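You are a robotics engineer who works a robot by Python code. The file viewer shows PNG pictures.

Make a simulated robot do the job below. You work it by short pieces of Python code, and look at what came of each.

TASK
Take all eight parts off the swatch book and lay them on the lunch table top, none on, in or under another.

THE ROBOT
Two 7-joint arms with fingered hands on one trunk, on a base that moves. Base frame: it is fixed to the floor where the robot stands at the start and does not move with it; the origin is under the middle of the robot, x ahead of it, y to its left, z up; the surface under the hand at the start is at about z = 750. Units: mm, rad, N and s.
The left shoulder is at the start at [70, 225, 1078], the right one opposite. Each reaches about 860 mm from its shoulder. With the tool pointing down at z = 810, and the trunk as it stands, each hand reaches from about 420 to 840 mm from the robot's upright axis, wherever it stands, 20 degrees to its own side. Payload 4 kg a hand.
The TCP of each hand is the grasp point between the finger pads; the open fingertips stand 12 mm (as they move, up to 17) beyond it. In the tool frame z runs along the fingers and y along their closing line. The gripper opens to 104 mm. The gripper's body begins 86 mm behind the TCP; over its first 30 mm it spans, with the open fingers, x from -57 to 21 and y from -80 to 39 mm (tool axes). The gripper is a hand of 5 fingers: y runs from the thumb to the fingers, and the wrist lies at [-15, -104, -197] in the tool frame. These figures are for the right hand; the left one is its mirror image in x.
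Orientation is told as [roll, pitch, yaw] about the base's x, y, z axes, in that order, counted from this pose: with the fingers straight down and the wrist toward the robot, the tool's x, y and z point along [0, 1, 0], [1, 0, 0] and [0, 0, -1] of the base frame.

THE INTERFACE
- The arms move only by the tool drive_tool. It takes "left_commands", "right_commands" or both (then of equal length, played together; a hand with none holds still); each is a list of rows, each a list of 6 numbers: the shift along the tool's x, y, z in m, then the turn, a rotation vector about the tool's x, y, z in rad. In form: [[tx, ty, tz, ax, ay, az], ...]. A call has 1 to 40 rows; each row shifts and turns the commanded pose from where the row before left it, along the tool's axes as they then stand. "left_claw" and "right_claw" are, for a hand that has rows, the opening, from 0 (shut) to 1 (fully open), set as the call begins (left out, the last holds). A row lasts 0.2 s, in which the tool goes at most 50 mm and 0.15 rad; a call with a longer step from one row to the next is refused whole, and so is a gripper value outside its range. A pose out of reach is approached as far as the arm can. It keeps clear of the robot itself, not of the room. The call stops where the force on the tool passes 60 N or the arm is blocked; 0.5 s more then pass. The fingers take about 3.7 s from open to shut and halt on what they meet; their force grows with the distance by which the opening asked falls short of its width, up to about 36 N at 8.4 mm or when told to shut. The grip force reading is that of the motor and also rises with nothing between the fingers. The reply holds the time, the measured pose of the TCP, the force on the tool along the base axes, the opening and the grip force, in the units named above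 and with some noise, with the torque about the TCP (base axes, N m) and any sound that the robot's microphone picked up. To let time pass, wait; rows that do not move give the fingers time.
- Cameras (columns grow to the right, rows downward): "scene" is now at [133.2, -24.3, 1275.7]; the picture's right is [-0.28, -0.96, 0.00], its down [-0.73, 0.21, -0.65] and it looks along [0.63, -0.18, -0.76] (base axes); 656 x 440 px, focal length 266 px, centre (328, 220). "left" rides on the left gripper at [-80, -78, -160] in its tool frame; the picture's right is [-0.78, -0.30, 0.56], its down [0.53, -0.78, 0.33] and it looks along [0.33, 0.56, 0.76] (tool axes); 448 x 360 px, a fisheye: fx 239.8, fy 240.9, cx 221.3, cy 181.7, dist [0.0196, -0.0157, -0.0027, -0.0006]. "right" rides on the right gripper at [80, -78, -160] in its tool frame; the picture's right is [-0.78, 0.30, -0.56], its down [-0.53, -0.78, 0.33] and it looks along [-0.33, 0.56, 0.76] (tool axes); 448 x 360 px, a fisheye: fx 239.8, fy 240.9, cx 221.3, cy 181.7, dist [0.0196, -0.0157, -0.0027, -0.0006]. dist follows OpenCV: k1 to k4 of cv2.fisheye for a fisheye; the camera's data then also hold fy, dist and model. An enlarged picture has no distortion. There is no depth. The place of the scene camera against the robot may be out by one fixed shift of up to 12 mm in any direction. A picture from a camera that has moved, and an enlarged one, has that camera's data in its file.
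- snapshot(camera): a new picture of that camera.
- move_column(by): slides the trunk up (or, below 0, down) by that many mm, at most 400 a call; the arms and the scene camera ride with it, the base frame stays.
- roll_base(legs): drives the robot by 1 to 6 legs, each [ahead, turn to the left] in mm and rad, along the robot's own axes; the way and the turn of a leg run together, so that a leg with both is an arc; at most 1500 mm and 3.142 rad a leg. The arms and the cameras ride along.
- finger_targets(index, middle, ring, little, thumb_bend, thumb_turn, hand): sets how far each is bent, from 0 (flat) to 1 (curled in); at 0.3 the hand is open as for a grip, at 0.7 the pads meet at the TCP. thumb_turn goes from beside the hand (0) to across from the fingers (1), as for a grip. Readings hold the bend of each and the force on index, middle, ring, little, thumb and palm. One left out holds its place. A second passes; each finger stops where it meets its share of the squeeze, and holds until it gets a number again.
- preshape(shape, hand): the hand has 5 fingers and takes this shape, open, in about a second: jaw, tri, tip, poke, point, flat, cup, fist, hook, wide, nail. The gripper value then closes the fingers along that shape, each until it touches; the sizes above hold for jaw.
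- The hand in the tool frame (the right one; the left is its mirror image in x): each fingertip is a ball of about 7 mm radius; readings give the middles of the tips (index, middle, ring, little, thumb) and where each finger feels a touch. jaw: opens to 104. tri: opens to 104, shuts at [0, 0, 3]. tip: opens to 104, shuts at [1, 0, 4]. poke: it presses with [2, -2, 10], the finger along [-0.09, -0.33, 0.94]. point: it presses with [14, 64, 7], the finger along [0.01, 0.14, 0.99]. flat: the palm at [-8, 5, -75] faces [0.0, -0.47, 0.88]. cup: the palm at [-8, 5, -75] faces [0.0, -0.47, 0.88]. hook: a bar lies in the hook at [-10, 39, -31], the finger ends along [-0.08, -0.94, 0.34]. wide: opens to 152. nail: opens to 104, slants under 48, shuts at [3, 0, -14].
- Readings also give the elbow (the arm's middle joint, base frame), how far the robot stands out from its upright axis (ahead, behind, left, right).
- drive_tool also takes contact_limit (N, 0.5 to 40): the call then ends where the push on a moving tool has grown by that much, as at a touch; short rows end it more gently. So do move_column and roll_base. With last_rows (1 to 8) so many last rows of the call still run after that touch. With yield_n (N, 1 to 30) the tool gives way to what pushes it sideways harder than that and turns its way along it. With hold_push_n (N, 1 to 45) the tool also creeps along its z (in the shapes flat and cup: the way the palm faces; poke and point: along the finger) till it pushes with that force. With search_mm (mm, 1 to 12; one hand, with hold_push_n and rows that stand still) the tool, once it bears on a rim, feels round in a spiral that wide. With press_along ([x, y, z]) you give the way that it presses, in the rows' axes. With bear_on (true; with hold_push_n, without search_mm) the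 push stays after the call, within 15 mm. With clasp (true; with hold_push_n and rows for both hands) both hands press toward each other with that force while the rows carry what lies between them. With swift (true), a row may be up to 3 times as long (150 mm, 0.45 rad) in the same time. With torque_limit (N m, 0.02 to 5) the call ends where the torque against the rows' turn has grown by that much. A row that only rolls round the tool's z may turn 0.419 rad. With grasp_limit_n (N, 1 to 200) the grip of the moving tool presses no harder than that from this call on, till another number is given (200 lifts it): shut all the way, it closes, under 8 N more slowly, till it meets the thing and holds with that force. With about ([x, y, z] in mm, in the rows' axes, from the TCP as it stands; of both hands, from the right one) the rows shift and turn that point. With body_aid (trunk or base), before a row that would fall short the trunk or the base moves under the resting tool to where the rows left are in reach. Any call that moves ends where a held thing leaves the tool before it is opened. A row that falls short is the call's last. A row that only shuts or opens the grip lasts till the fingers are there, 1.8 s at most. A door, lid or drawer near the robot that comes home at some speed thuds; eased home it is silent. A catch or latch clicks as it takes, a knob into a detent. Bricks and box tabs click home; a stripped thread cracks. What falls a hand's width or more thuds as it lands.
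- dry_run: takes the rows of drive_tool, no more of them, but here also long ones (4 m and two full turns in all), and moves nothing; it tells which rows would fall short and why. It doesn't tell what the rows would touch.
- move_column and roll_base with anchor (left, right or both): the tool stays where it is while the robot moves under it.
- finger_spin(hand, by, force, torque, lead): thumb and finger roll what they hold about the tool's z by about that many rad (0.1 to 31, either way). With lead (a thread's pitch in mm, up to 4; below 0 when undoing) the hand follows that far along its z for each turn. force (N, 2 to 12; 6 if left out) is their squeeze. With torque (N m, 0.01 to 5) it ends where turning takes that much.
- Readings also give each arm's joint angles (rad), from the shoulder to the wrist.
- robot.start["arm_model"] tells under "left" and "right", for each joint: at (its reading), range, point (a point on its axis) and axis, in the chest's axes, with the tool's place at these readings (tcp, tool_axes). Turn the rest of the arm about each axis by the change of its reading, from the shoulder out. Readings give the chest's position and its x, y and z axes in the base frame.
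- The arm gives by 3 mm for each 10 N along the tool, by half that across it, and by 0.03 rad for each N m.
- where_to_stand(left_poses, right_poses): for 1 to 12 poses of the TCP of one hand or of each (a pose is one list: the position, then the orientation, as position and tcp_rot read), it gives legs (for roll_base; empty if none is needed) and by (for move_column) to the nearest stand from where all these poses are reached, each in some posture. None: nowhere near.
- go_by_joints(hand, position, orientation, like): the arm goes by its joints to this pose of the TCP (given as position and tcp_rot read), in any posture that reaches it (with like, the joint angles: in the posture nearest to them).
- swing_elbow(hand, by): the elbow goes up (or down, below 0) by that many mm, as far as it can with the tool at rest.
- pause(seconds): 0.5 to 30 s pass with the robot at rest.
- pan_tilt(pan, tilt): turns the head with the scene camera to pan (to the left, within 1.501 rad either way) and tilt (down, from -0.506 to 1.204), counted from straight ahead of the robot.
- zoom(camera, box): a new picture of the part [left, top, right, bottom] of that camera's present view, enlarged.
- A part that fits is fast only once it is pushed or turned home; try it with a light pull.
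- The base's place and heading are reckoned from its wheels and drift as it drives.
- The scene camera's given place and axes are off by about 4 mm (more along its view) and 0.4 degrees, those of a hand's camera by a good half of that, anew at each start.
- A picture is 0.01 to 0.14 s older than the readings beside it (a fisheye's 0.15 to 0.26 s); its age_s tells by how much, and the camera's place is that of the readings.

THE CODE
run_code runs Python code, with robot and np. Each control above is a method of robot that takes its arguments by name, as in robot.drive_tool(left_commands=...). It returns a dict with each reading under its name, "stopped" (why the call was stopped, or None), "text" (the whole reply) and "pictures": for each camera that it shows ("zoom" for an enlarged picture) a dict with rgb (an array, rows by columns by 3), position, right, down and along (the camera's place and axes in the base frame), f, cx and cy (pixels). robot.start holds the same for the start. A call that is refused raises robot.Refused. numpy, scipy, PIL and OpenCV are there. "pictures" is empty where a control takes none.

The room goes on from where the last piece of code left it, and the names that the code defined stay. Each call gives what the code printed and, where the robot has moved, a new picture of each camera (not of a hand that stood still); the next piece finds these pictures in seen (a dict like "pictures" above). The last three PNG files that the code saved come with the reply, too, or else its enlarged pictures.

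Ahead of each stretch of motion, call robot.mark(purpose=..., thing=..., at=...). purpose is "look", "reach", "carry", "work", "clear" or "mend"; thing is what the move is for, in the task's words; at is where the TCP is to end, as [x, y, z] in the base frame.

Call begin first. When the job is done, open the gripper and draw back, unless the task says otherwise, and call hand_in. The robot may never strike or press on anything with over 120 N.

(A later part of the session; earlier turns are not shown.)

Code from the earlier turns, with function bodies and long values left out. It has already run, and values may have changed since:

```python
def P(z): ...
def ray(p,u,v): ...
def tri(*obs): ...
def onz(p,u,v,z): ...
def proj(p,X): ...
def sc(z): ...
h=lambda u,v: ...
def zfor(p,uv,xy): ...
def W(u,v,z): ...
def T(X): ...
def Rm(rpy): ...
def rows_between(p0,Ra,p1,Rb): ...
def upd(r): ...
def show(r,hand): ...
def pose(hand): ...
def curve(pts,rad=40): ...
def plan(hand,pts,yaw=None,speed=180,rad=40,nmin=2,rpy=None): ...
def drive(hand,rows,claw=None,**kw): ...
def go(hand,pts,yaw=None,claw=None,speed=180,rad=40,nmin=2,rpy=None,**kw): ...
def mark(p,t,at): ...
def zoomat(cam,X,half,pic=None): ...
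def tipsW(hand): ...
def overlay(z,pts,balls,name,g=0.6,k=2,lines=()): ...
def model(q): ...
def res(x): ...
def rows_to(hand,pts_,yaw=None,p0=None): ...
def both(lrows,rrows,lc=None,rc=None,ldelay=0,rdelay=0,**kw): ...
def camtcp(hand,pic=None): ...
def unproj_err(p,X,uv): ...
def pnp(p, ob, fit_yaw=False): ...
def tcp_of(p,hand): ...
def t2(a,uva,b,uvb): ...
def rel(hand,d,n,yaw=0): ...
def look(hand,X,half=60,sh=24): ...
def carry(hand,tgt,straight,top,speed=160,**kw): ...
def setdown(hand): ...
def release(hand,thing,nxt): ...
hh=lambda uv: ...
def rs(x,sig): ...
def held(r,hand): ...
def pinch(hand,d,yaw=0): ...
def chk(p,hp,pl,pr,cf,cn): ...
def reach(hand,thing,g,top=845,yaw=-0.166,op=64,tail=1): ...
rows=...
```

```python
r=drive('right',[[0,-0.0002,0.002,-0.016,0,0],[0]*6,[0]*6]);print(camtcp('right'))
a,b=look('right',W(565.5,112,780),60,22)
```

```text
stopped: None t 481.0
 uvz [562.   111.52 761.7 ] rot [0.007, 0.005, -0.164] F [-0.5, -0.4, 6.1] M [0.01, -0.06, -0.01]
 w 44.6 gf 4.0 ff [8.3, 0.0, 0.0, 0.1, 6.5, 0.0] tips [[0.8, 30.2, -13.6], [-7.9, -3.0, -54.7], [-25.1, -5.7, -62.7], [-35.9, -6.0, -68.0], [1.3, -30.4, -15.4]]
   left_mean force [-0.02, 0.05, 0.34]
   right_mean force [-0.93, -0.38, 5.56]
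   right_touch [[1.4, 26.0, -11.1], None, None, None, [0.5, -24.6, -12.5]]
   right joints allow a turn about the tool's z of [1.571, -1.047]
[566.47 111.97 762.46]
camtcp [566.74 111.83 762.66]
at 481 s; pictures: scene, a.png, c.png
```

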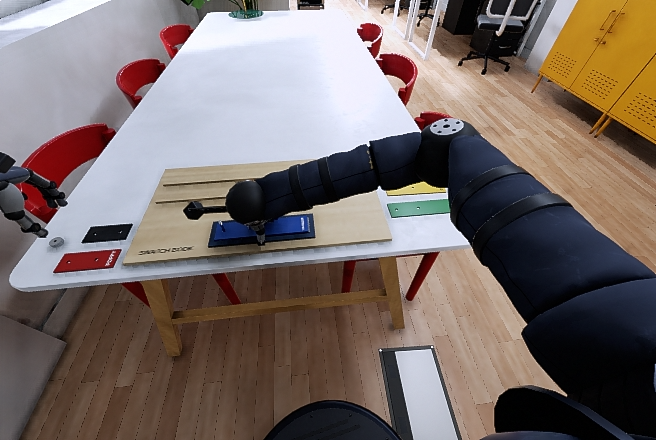

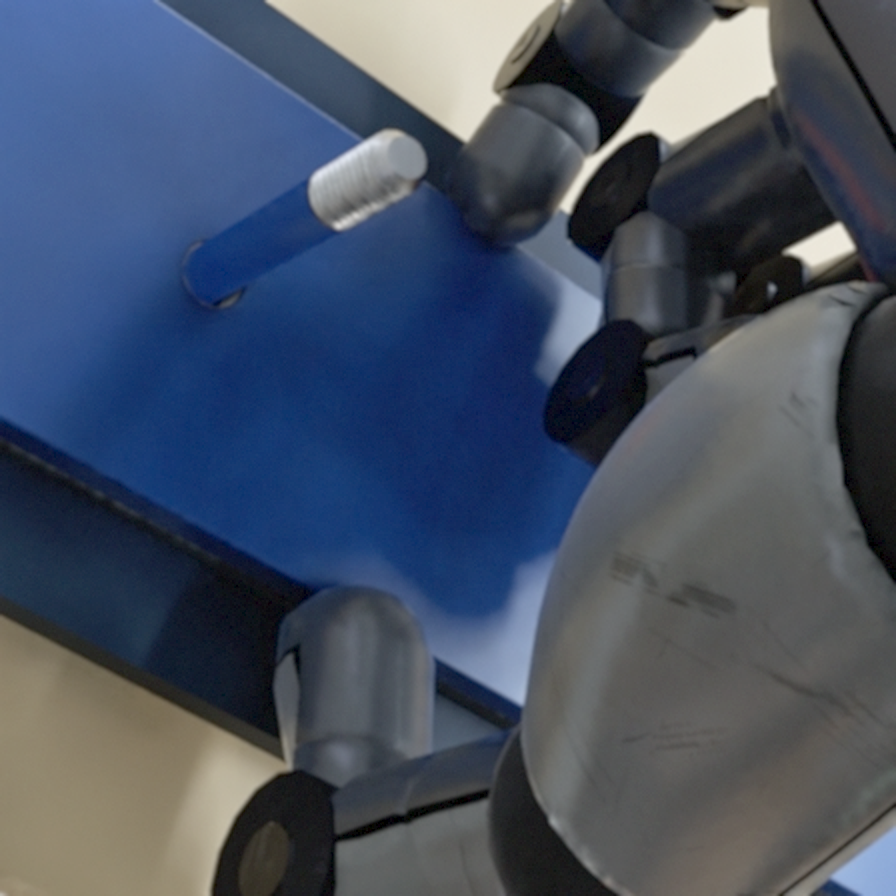

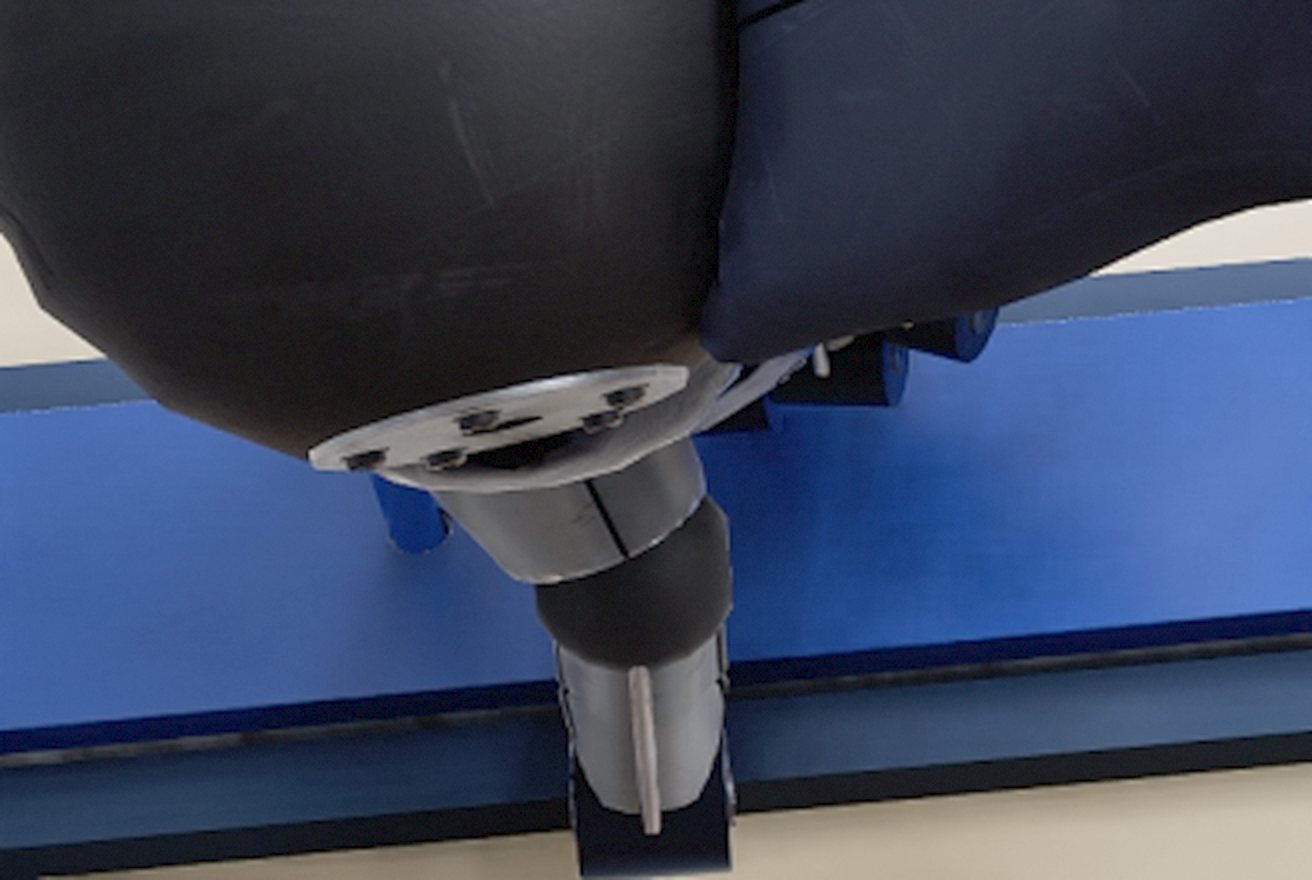

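```python
mark('carry','blue swatch HARBOUR to the lunch table top',W(530,-316,746))
r=drive('right',rel('right',(-0.3,0,16),6)+[[0]*6],contact_limit=11)
a,b=look('right',W(565.5,125,790),110,40)
```

```text
stopped: None t 482.7
 uvz [563.56 111.89 775.  ] rot [0.004, 0.008, -0.166] F [-0.1, -0.4, 0.5] M [-0.01, 0.01, -0.01]
 w 44.0 gf 4.5 ff [3.1, 0.0, 0.0, 0.0, 3.1, 0.0] tips [[1.0, 30.9, -13.1], [-7.9, -3.0, -54.7], [-25.1, -5.7, -62.7], [-35.9, -6.0, -68.0], [0.6, -28.4, -14.8]]
   right_touch [[-4.3, 26.6, -7.0], None, None, None, [-3.5, -23.8, -6.9]]
   right joints allow a turn about the tool's z of [1.571, -1.047]
camtcp [564.63 111.94 776.38]
at 483 s; pictures: scene, right, a.png, c.png
```

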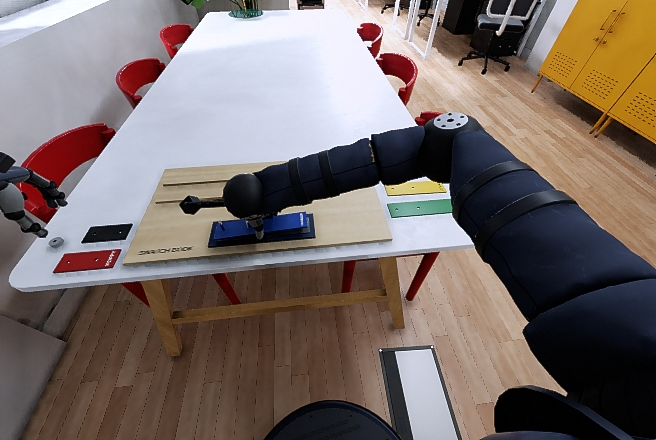

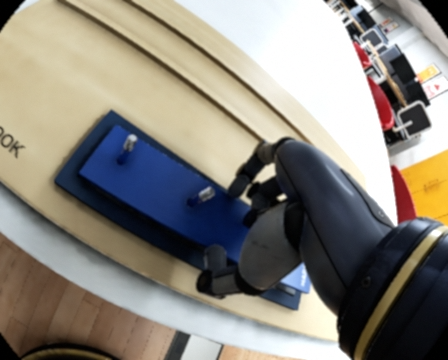

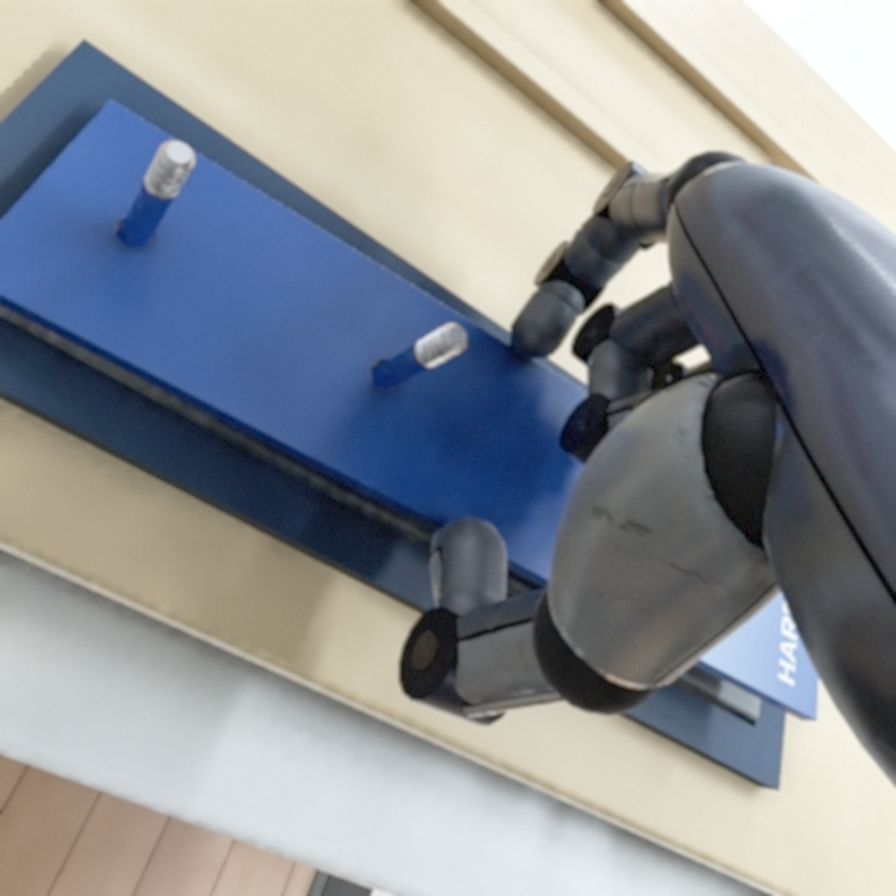

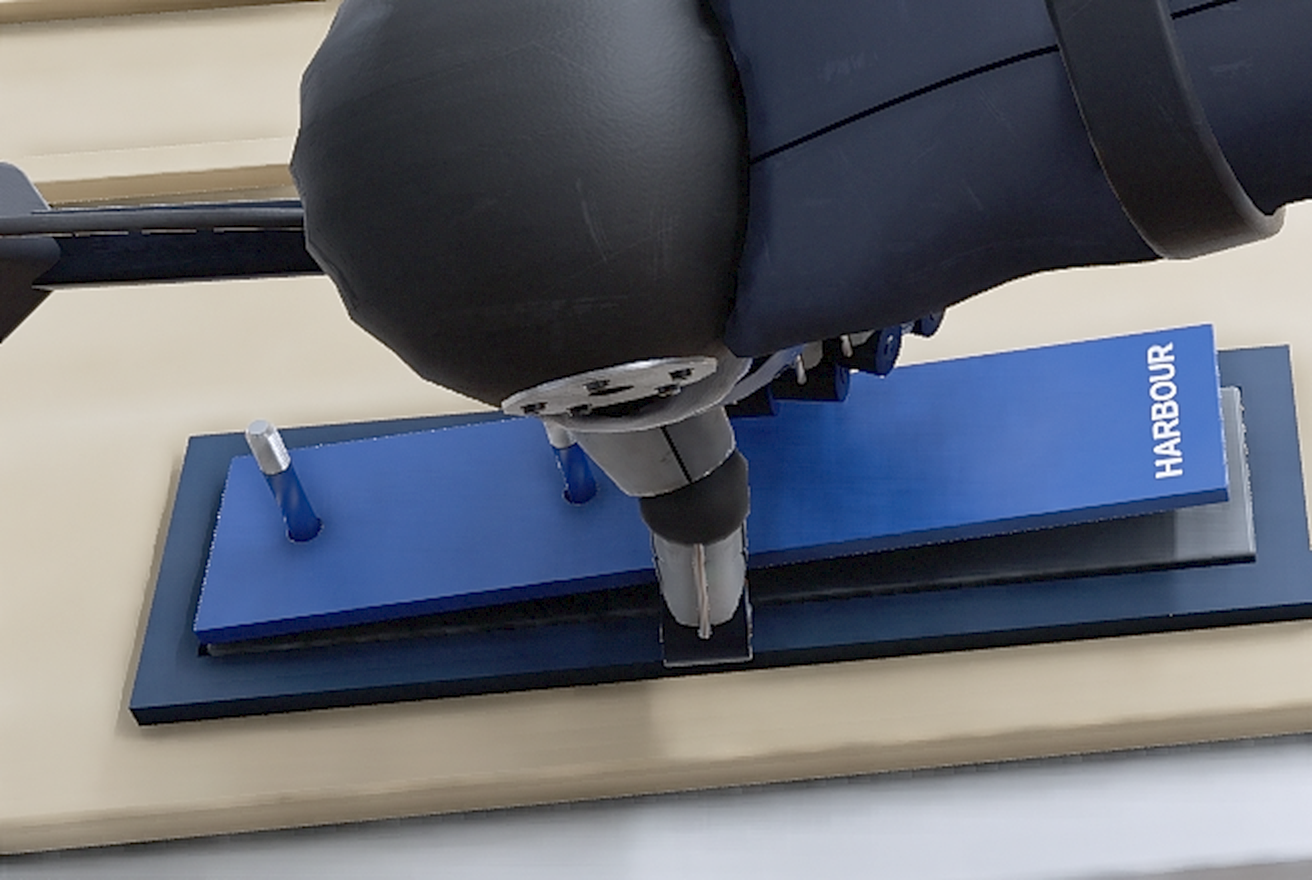

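```python
for uv0,uv1 in (((1224,372),(1212,324)),((1239,541),(1227,488)),((201,636),(195,632))):
    X0=onz(b,*hh(uv0),775);print(T(X0),T(zfor(b,hh(uv1),X0[:2])))
mark('mend','blue swatch HARBOUR',W(565,112,761))
r=drive('right',rel('right',(0,0,-8.5),3))
r=drive('right',[[0,0.0015,0.002,-0.005,0,0]]+[[0]*6]*6,claw=48/104,hold_push_n=9);print(camtcp('right'))
```

```text
[591.13   1.71 775.  ] [591.12   3.42 791.34]
[541.75   1.52 775.  ] [541.74   3.06 793.29]
[540.94 220.74 775.  ] [540.62 221.31 776.92]
stopped: None t 483.5
 uvz [564.09 111.17 768.9 ] rot [0.004, 0.008, -0.166] F [0.6, -0.4, -0.4] M [0.01, -0.01, 0.05]
 w 44.0 gf 4.3 ff [5.5, 0.0, 0.0, 0.1, 5.2, 0.0] tips [[0.9, 29.8, -14.3], [-8.1, -2.5, -55.7], [-25.1, -5.7, -62.7], [-36.8, -6.2, -69.5], [1.0, -30.0, -14.7]]
   right_touch [[-3.5, 25.6, -8.1], None, None, None, [-3.0, -23.6, -6.9]]
   right joints allow a turn about the tool's z of [1.571, -1.047]
stopped: None t 485.1
 uvz [564.64 112.69 763.1 ] rot [0.007, -0.002, -0.163] F [-0.2, 0.3, 10.0] M [0.06, 0.13, -0.03]
 w 48.2 gf 0.0 ff [1.7, 0.1, 0.0, 0.1, 7.9, 0.1] tips [[0.9, 31.2, -13.5], [-7.3, -4.0, -50.2], [-25.5, -6.2, -57.7], [-36.0, -7.7, -64.7], [-0.1, -31.8, -14.3]]
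   left_mean force [0.05, 0.07, -0.1]
   right_mean force [-0.39, -0.13, 2.4]
   right_touch [[3.9, 28.6, -6.1], None, None, None, [-3.8, -26.4, -8.0]]
   right joints allow a turn about the tool's z of [1.571, -1.047]
[566.78 113.12 762.5 ]
at 485 s; pictures: scene, right
```

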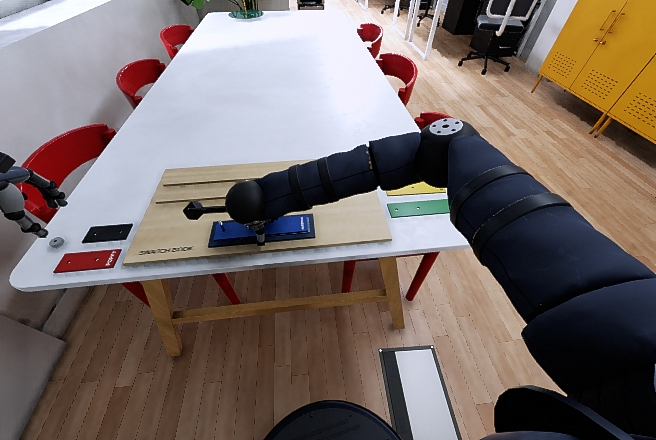

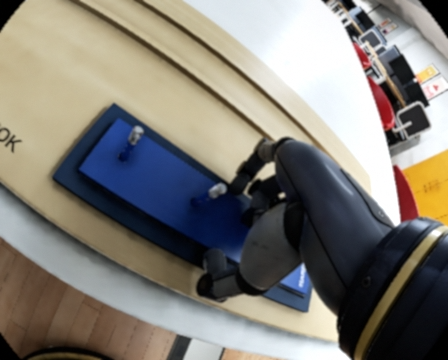

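```python
r=drive('right',[[0]*6]*5,claw=0,grasp_limit_n=5,hold_push_n=10);print(camtcp('right'))
a,b=look('right',W(565.5,112,780),60,22)
```

```text
stopped: None t 486.8
 uvz [563.65 113.13 761.7 ] rot [0.009, 0.0, -0.162] F [-5.0, -0.5, 11.7] M [0.02, 0.13, -0.03]
 w 44.7 gf 5.0 ff [7.3, 0.0, 0.0, 0.2, 15.6, 0.0] tips [[1.1, 29.9, -14.2], [-7.8, -3.8, -55.9], [-24.6, -5.9, -63.6], [-36.0, -6.1, -68.5], [1.4, -29.8, -14.3]]
   left_mean force [0.21, 0.2, 0.23]
   right_mean force [-2.87, -0.61, 9.37]
   right_touch [[2.5, 26.2, -12.4], None, None, None, [-1.8, -24.7, -9.2]]
   right joints allow a turn about the tool's z of [1.571, -1.047]
[566.15 113.35 762.39]
camtcp [566.44 113.17 762.59]
at 487 s; pictures: scene, right, a.png, c.png
```

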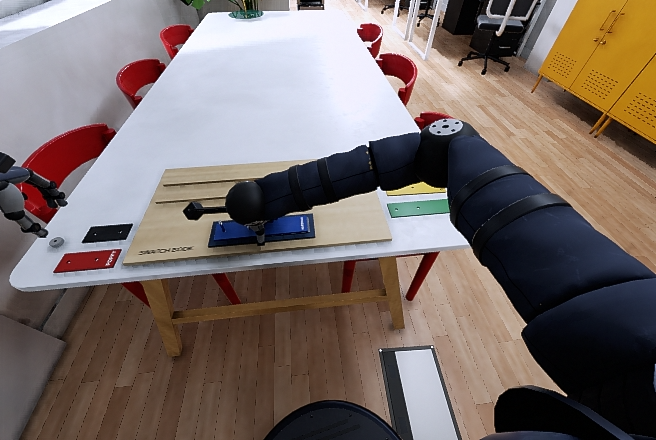

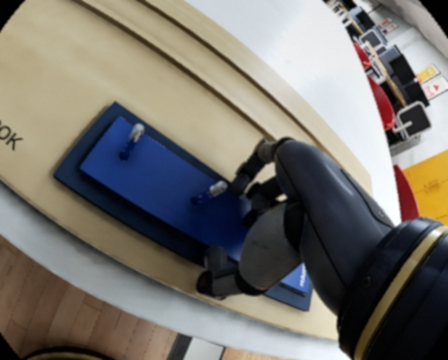

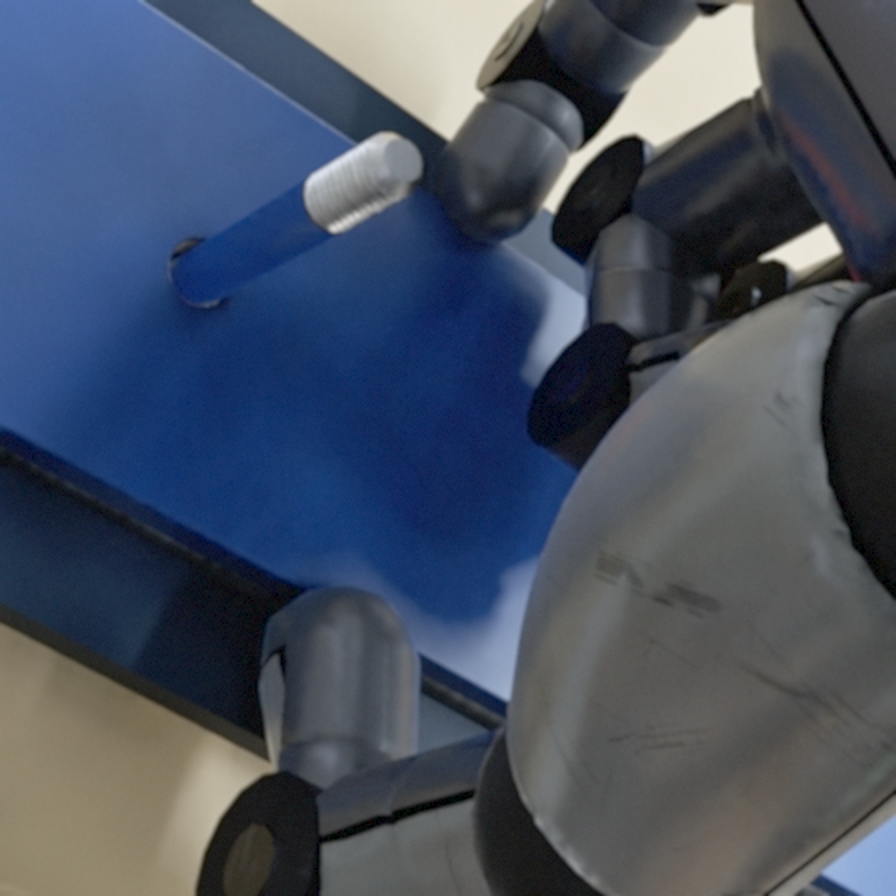

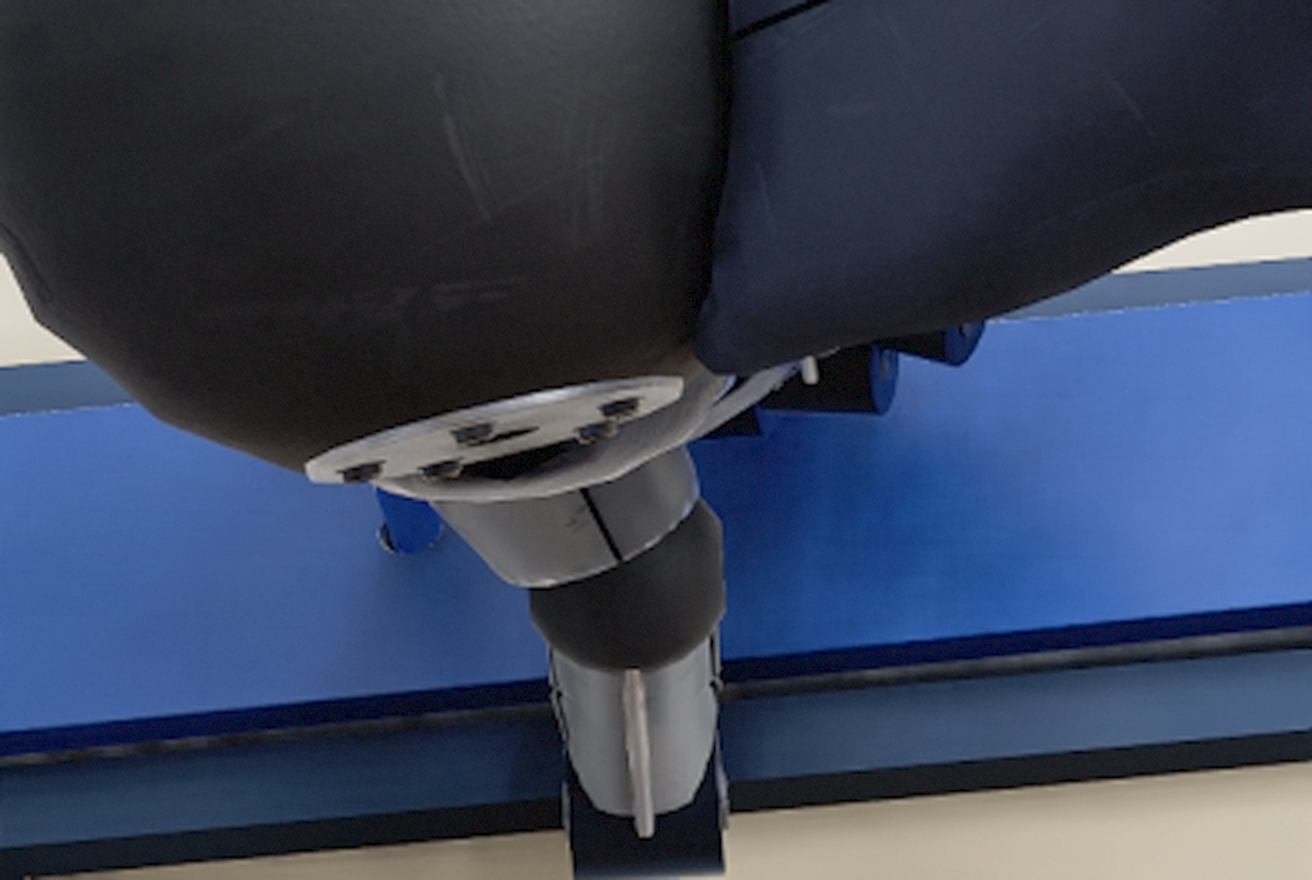

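```python
r=drive('right',[[0,-0.001,-0.001,0,0,0],[0,-0.0005,-0.0025,0,0,0],[0,0,-0.0025,0,0,0],[0,0,-0.0017,0,0,0],[0]*6,[0]*6]);print(camtcp('right'))
a,b=look('right',W(565.5,125,790),110,40)
```

```text
stopped: None t 488.1
 uvz [564.95 112.03 763.2 ] rot [0.003, 0.0, -0.164] F [0.3, -0.7, -0.1] M [0.02, 0.03, 0.0]
 w 44.1 gf 4.9 ff [3.9, 0.0, 0.0, 0.0, 4.7, 0.1] tips [[1.1, 29.9, -14.2], [-7.9, -4.1, -57.1], [-24.9, -6.2, -64.2], [-36.6, -6.1, -68.6], [2.0, -30.3, -14.2]]
   left_mean force [0.27, -0.36, -0.05]
   right_mean force [-0.95, 0.33, -0.63]
   right_touch [[0.5, 24.6, -11.4], None, None, None, [1.1, -24.5, -10.4]]
   right joints allow a turn about the tool's z of [1.571, -1.047]
[567.06 113.73 763.36]
camtcp [567.22 113.86 763.37]
at 488 s; pictures: scene, a.png, c.png
```

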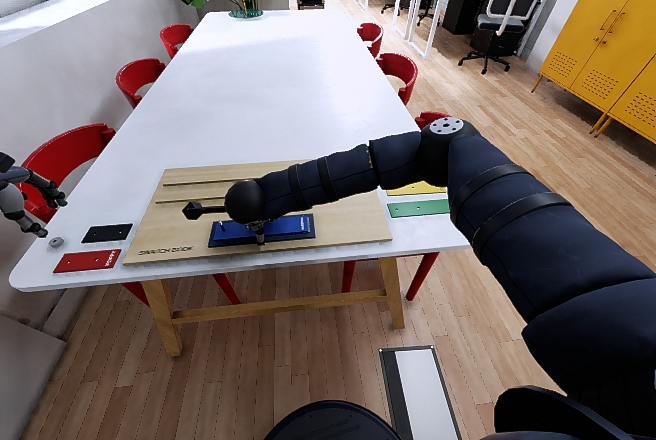

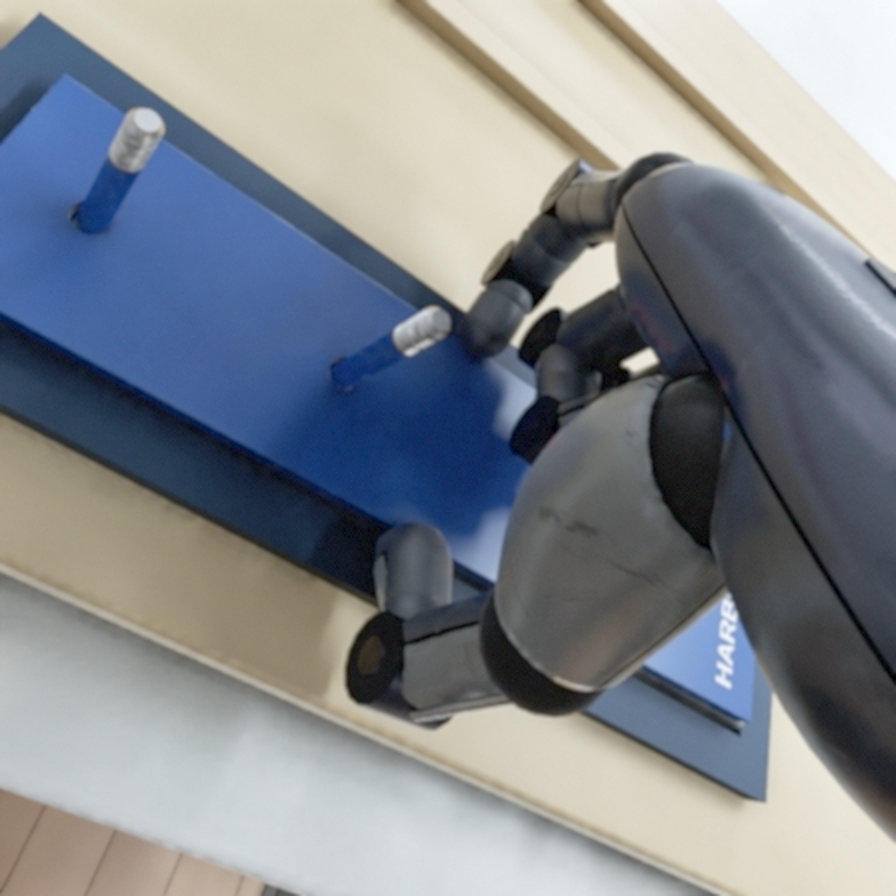

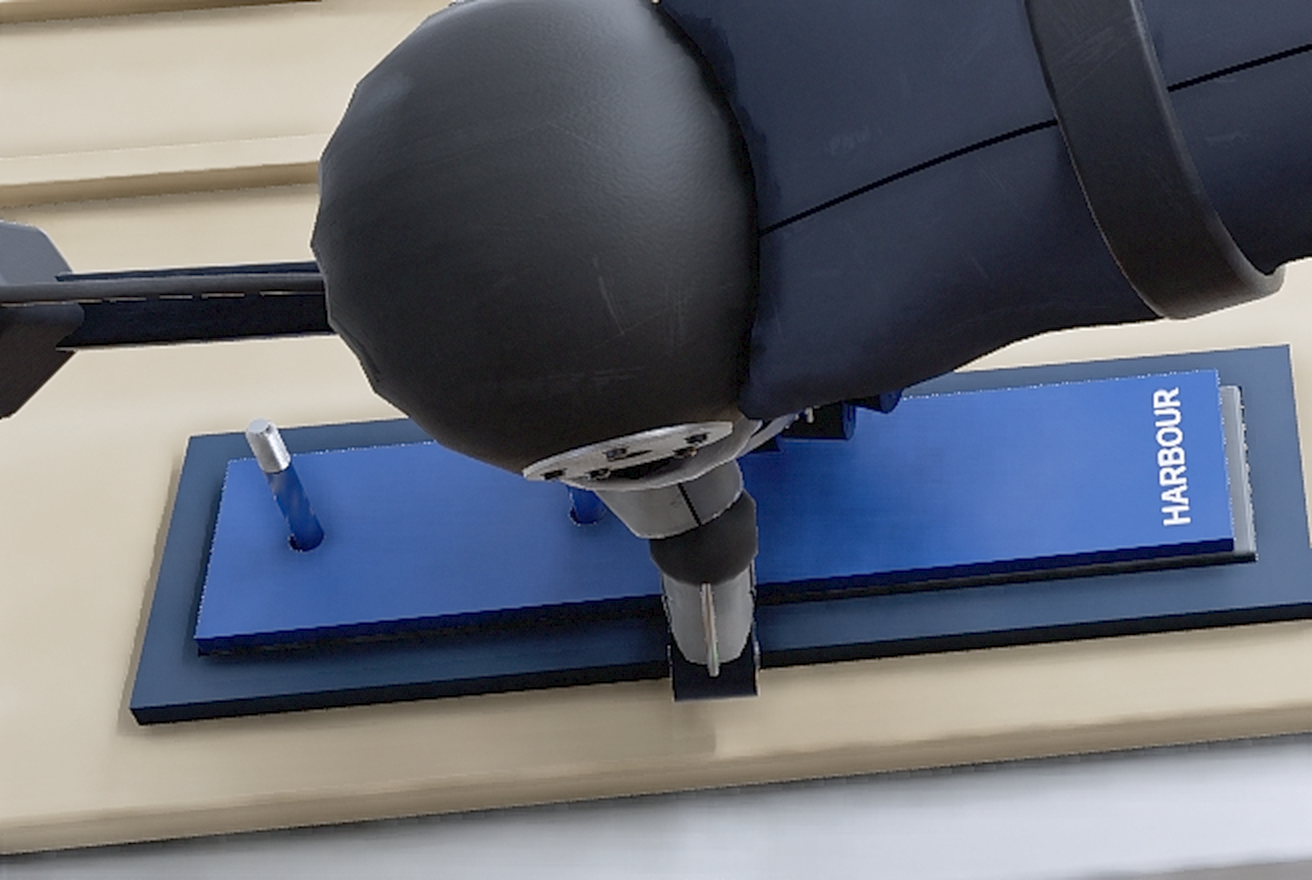

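```python
r=drive('right',[[-0.0003,-0.0007,-0.0013,0,0,0],[0]*6,[0]*6]);print(camtcp('right'))
r=drive('right',[[0]*6]*3,claw=0,grasp_limit_n=20);print(camtcp('right'))
a,b=look('right',W(565.5,125,790),110,40)
```

```text
stopped: None t 488.8
 uvz [565.33 112.81 764.5 ] rot [0.004, 0.0, -0.164] F [0.5, -0.3, -0.3] M [-0.01, 0.0, 0.04]
 w 44.1 gf 4.5 ff [4.5, 0.0, 0.0, 0.0, 4.4, 0.0] tips [[1.1, 29.9, -14.2], [-7.9, -4.1, -57.1], [-24.9, -6.2, -64.2], [-36.6, -6.1, -68.6], [2.0, -30.3, -14.2]]
   left_mean force [0.07, -0.04, -0.42]
   right_mean force [-0.26, 0.08, 0.23]
   right_touch [[-1.1, 26.1, -9.5], None, None, None, [-0.7, -23.5, -7.8]]
   right joints allow a turn about the tool's z of [1.571, -1.047]
[566.83 112.33 763.88]
stopped: None t 489.9
 uvz [565.   112.35 764.9 ] rot [0.003, 0.0, -0.164] F [-0.4, 0.2, 0.8] M [0.0, 0.0, 0.03]
 w 44.0 gf 17.4 ff [14.4, 0.0, 0.0, 0.0, 14.5, 0.0] tips [[1.1, 29.9, -14.2], [-7.4, -3.2, -55.9], [-25.2, -5.7, -63.3], [-36.9, -7.4, -68.7], [1.0, -29.5, -14.7]]
   left_mean force [-0.01, 0.24, -0.04]
   right_mean force [-0.1, -0.12, 0.66]
   right_touch [[-2.0, 26.0, -8.3], None, None, None, [-2.5, -23.5, -6.7]]
   right joints allow a turn about the tool's z of [1.571, -1.047]
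[566.52 111.61 764.36]
camtcp [566.98 112.13 764.34]
at 490 s; pictures: scene, a.png, c.png
```

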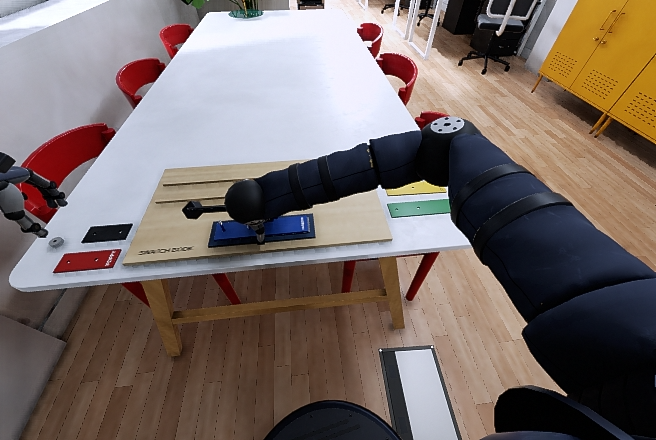

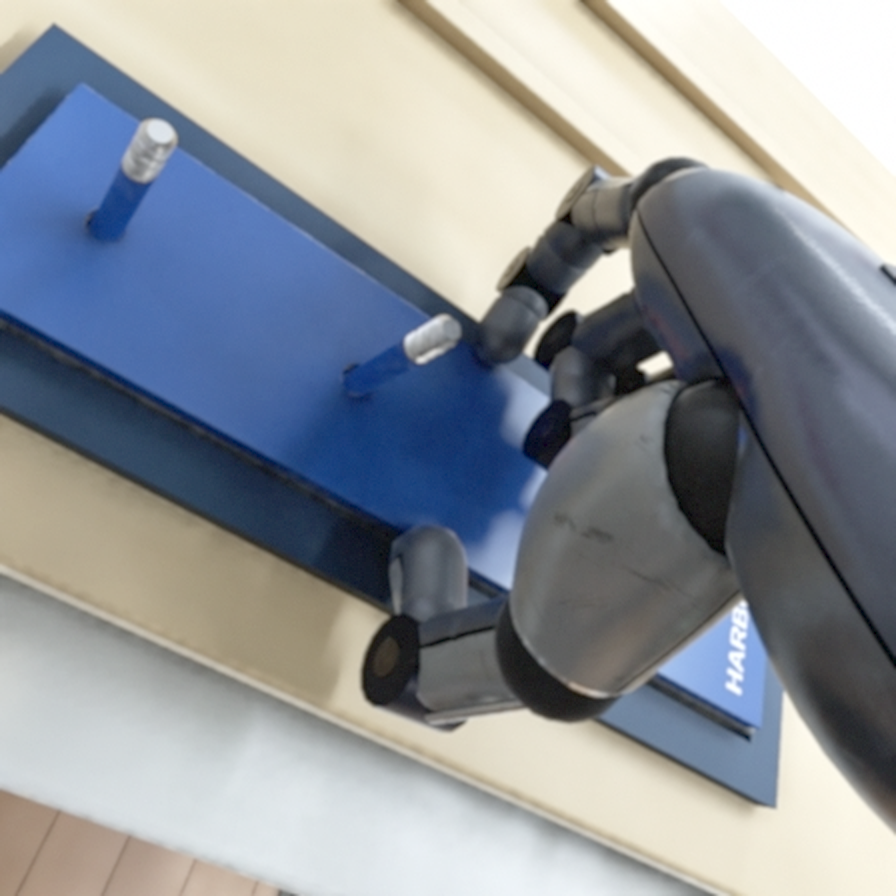

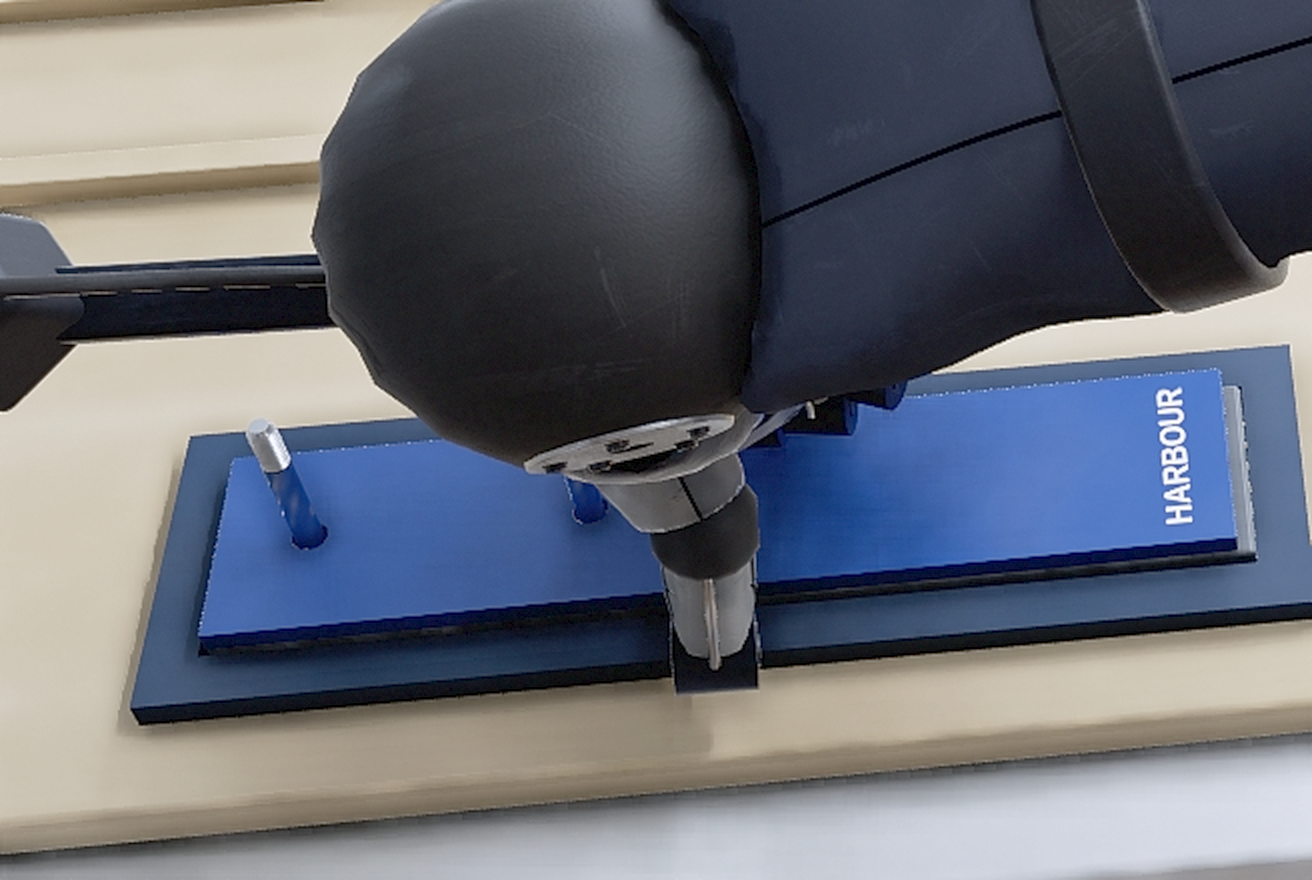

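```python
mark('carry','blue swatch HARBOUR to the lunch table top',W(530,-316,746))
r=drive('right',rel('right',(0,0,15),6)+[[0]*6],contact_limit=4)
a,b=look('right',W(565.5,125,790),110,40)
```

```text
stopped: None t 491.4
 uvz [563.23 111.43 779.1 ] rot [0.004, 0.0, -0.164] F [0.6, 0.6, 0.3] M [0.02, -0.02, -0.02]
 w 43.6 gf 20.3 ff [16.9, 0.0, 0.1, 0.1, 16.9, 0.0] tips [[1.1, 29.9, -14.2], [-7.7, -1.9, -58.5], [-24.9, -5.1, -64.5], [-36.3, -6.5, -70.2], [1.0, -29.5, -14.7]]
   right_touch [[-2.2, 25.4, -8.2], None, None, None, [-2.4, -24.1, -5.8]]
   right joints allow a turn about the tool's z of [1.745, -1.047]
camtcp [565.87 111.9  779.64]
at 491 s; pictures: scene, right, a.png, c.png
```

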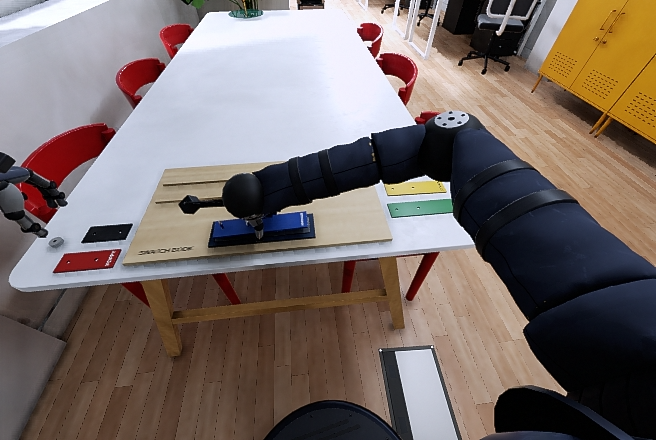

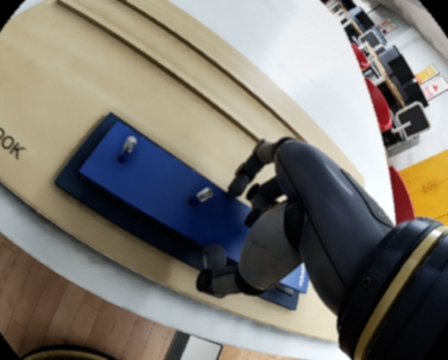

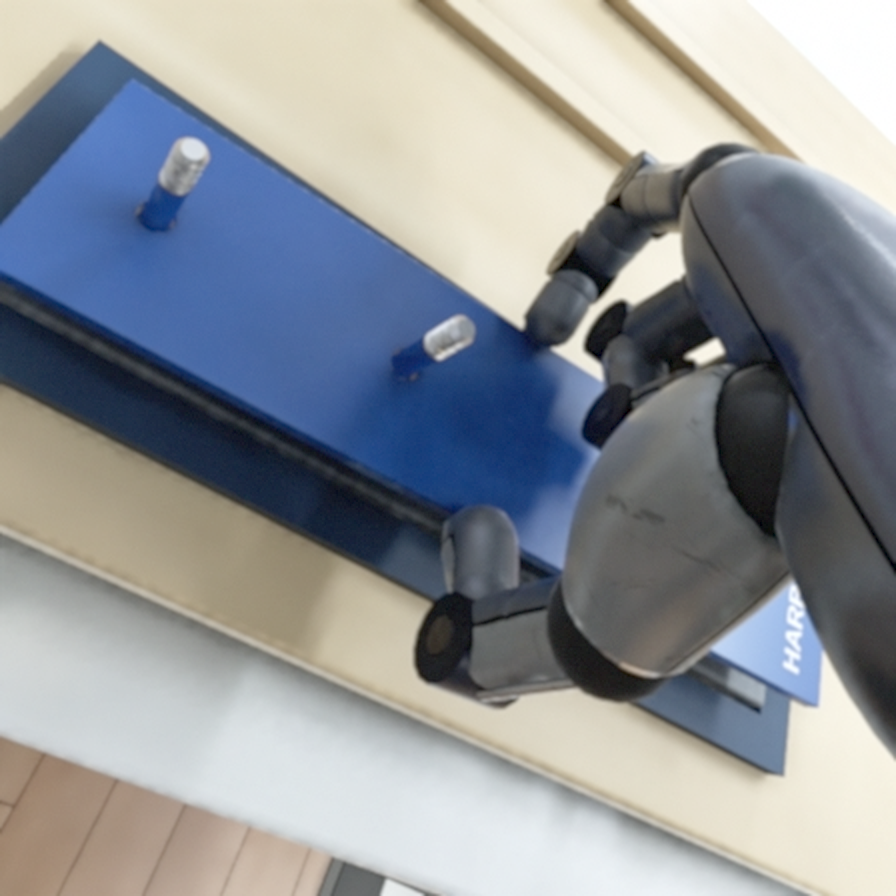

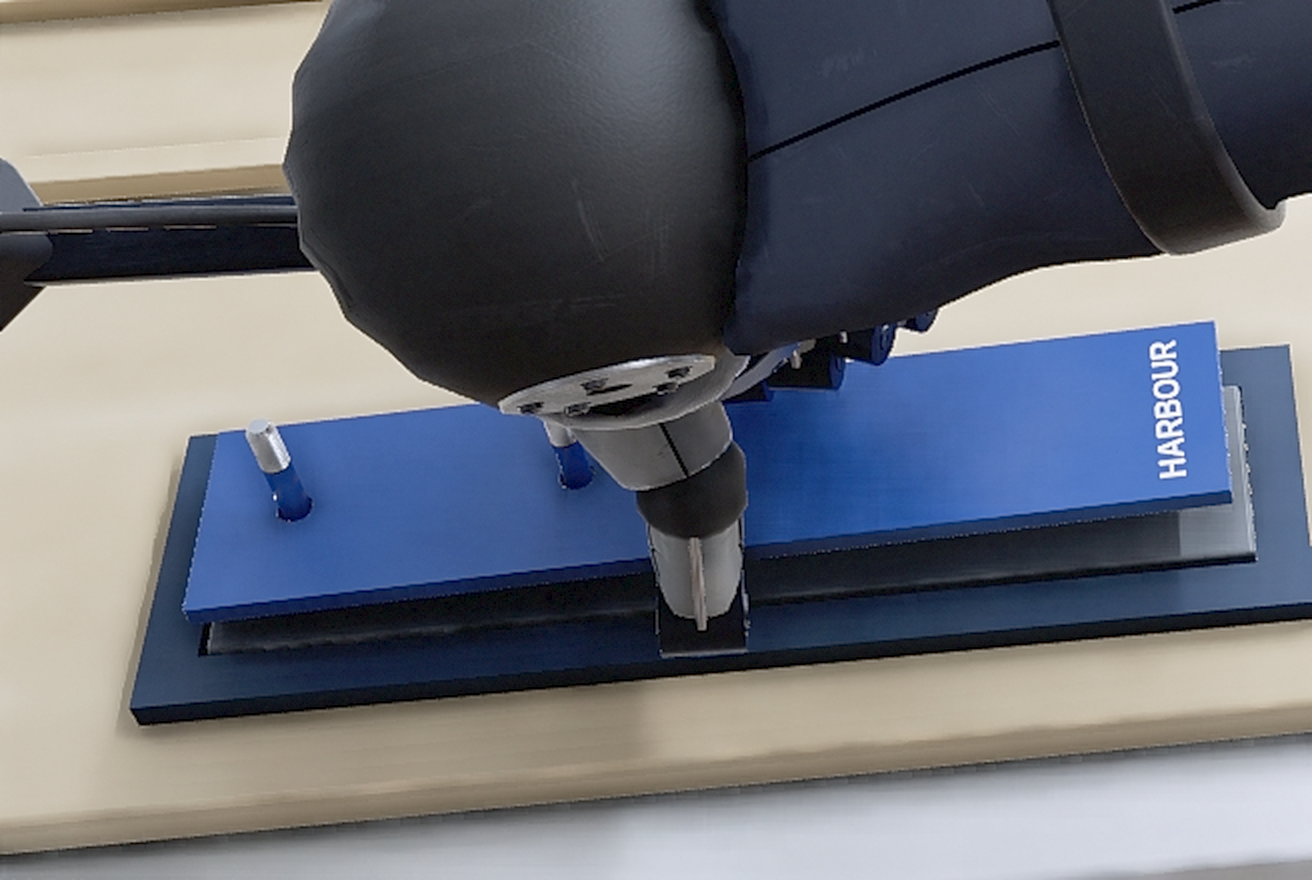

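```python
ref=[(1224,372),(1239,541),(201,636),(234,459)]
def ends(b,uvs):
    out=[]
    for uv0,uv1 in zip(ref,uvs):
        X0=onz(b,*hh(uv0),775);out.append(zfor(b,hh(uv1),X0[:2])[2]-775)
    print(np.array(out))
ends(b,[(1214,321),(1231,490),(183,611),(217,434)])
b0=b
r=upd(robot.pause(seconds=1.0));show(r,'right')
a,b=look('right',W(565.5,125,790),110,40)
```

```text
[17.26 17.51  9.32  9.1 ]
stopped: None t 492.4
 uvz [563.12 111.51 778.8 ] rot [0.003, 0.0, -0.164] F [-0.7, 0.1, 0.0] M [0.0, 0.0, 0.0]
 w 43.6 gf 20.2 ff [16.9, 0.0, 0.1, 0.1, 16.8, 0.0] tips [[1.1, 29.9, -14.2], [-7.7, -1.9, -58.5], [-24.9, -5.1, -64.5], [-36.3, -6.5, -70.2], [1.0, -29.5, -14.7]]
   left_mean force [-0.28, -0.18, -0.29]
   right_mean force [-0.2, 0.02, -0.81]
   right_touch [[-2.9, 25.6, -8.0], None, None, None, [-2.3, -24.4, -6.8]]
camtcp [565.74 111.95 779.37]
at 492 s; pictures: scene, a.png, c.png
```

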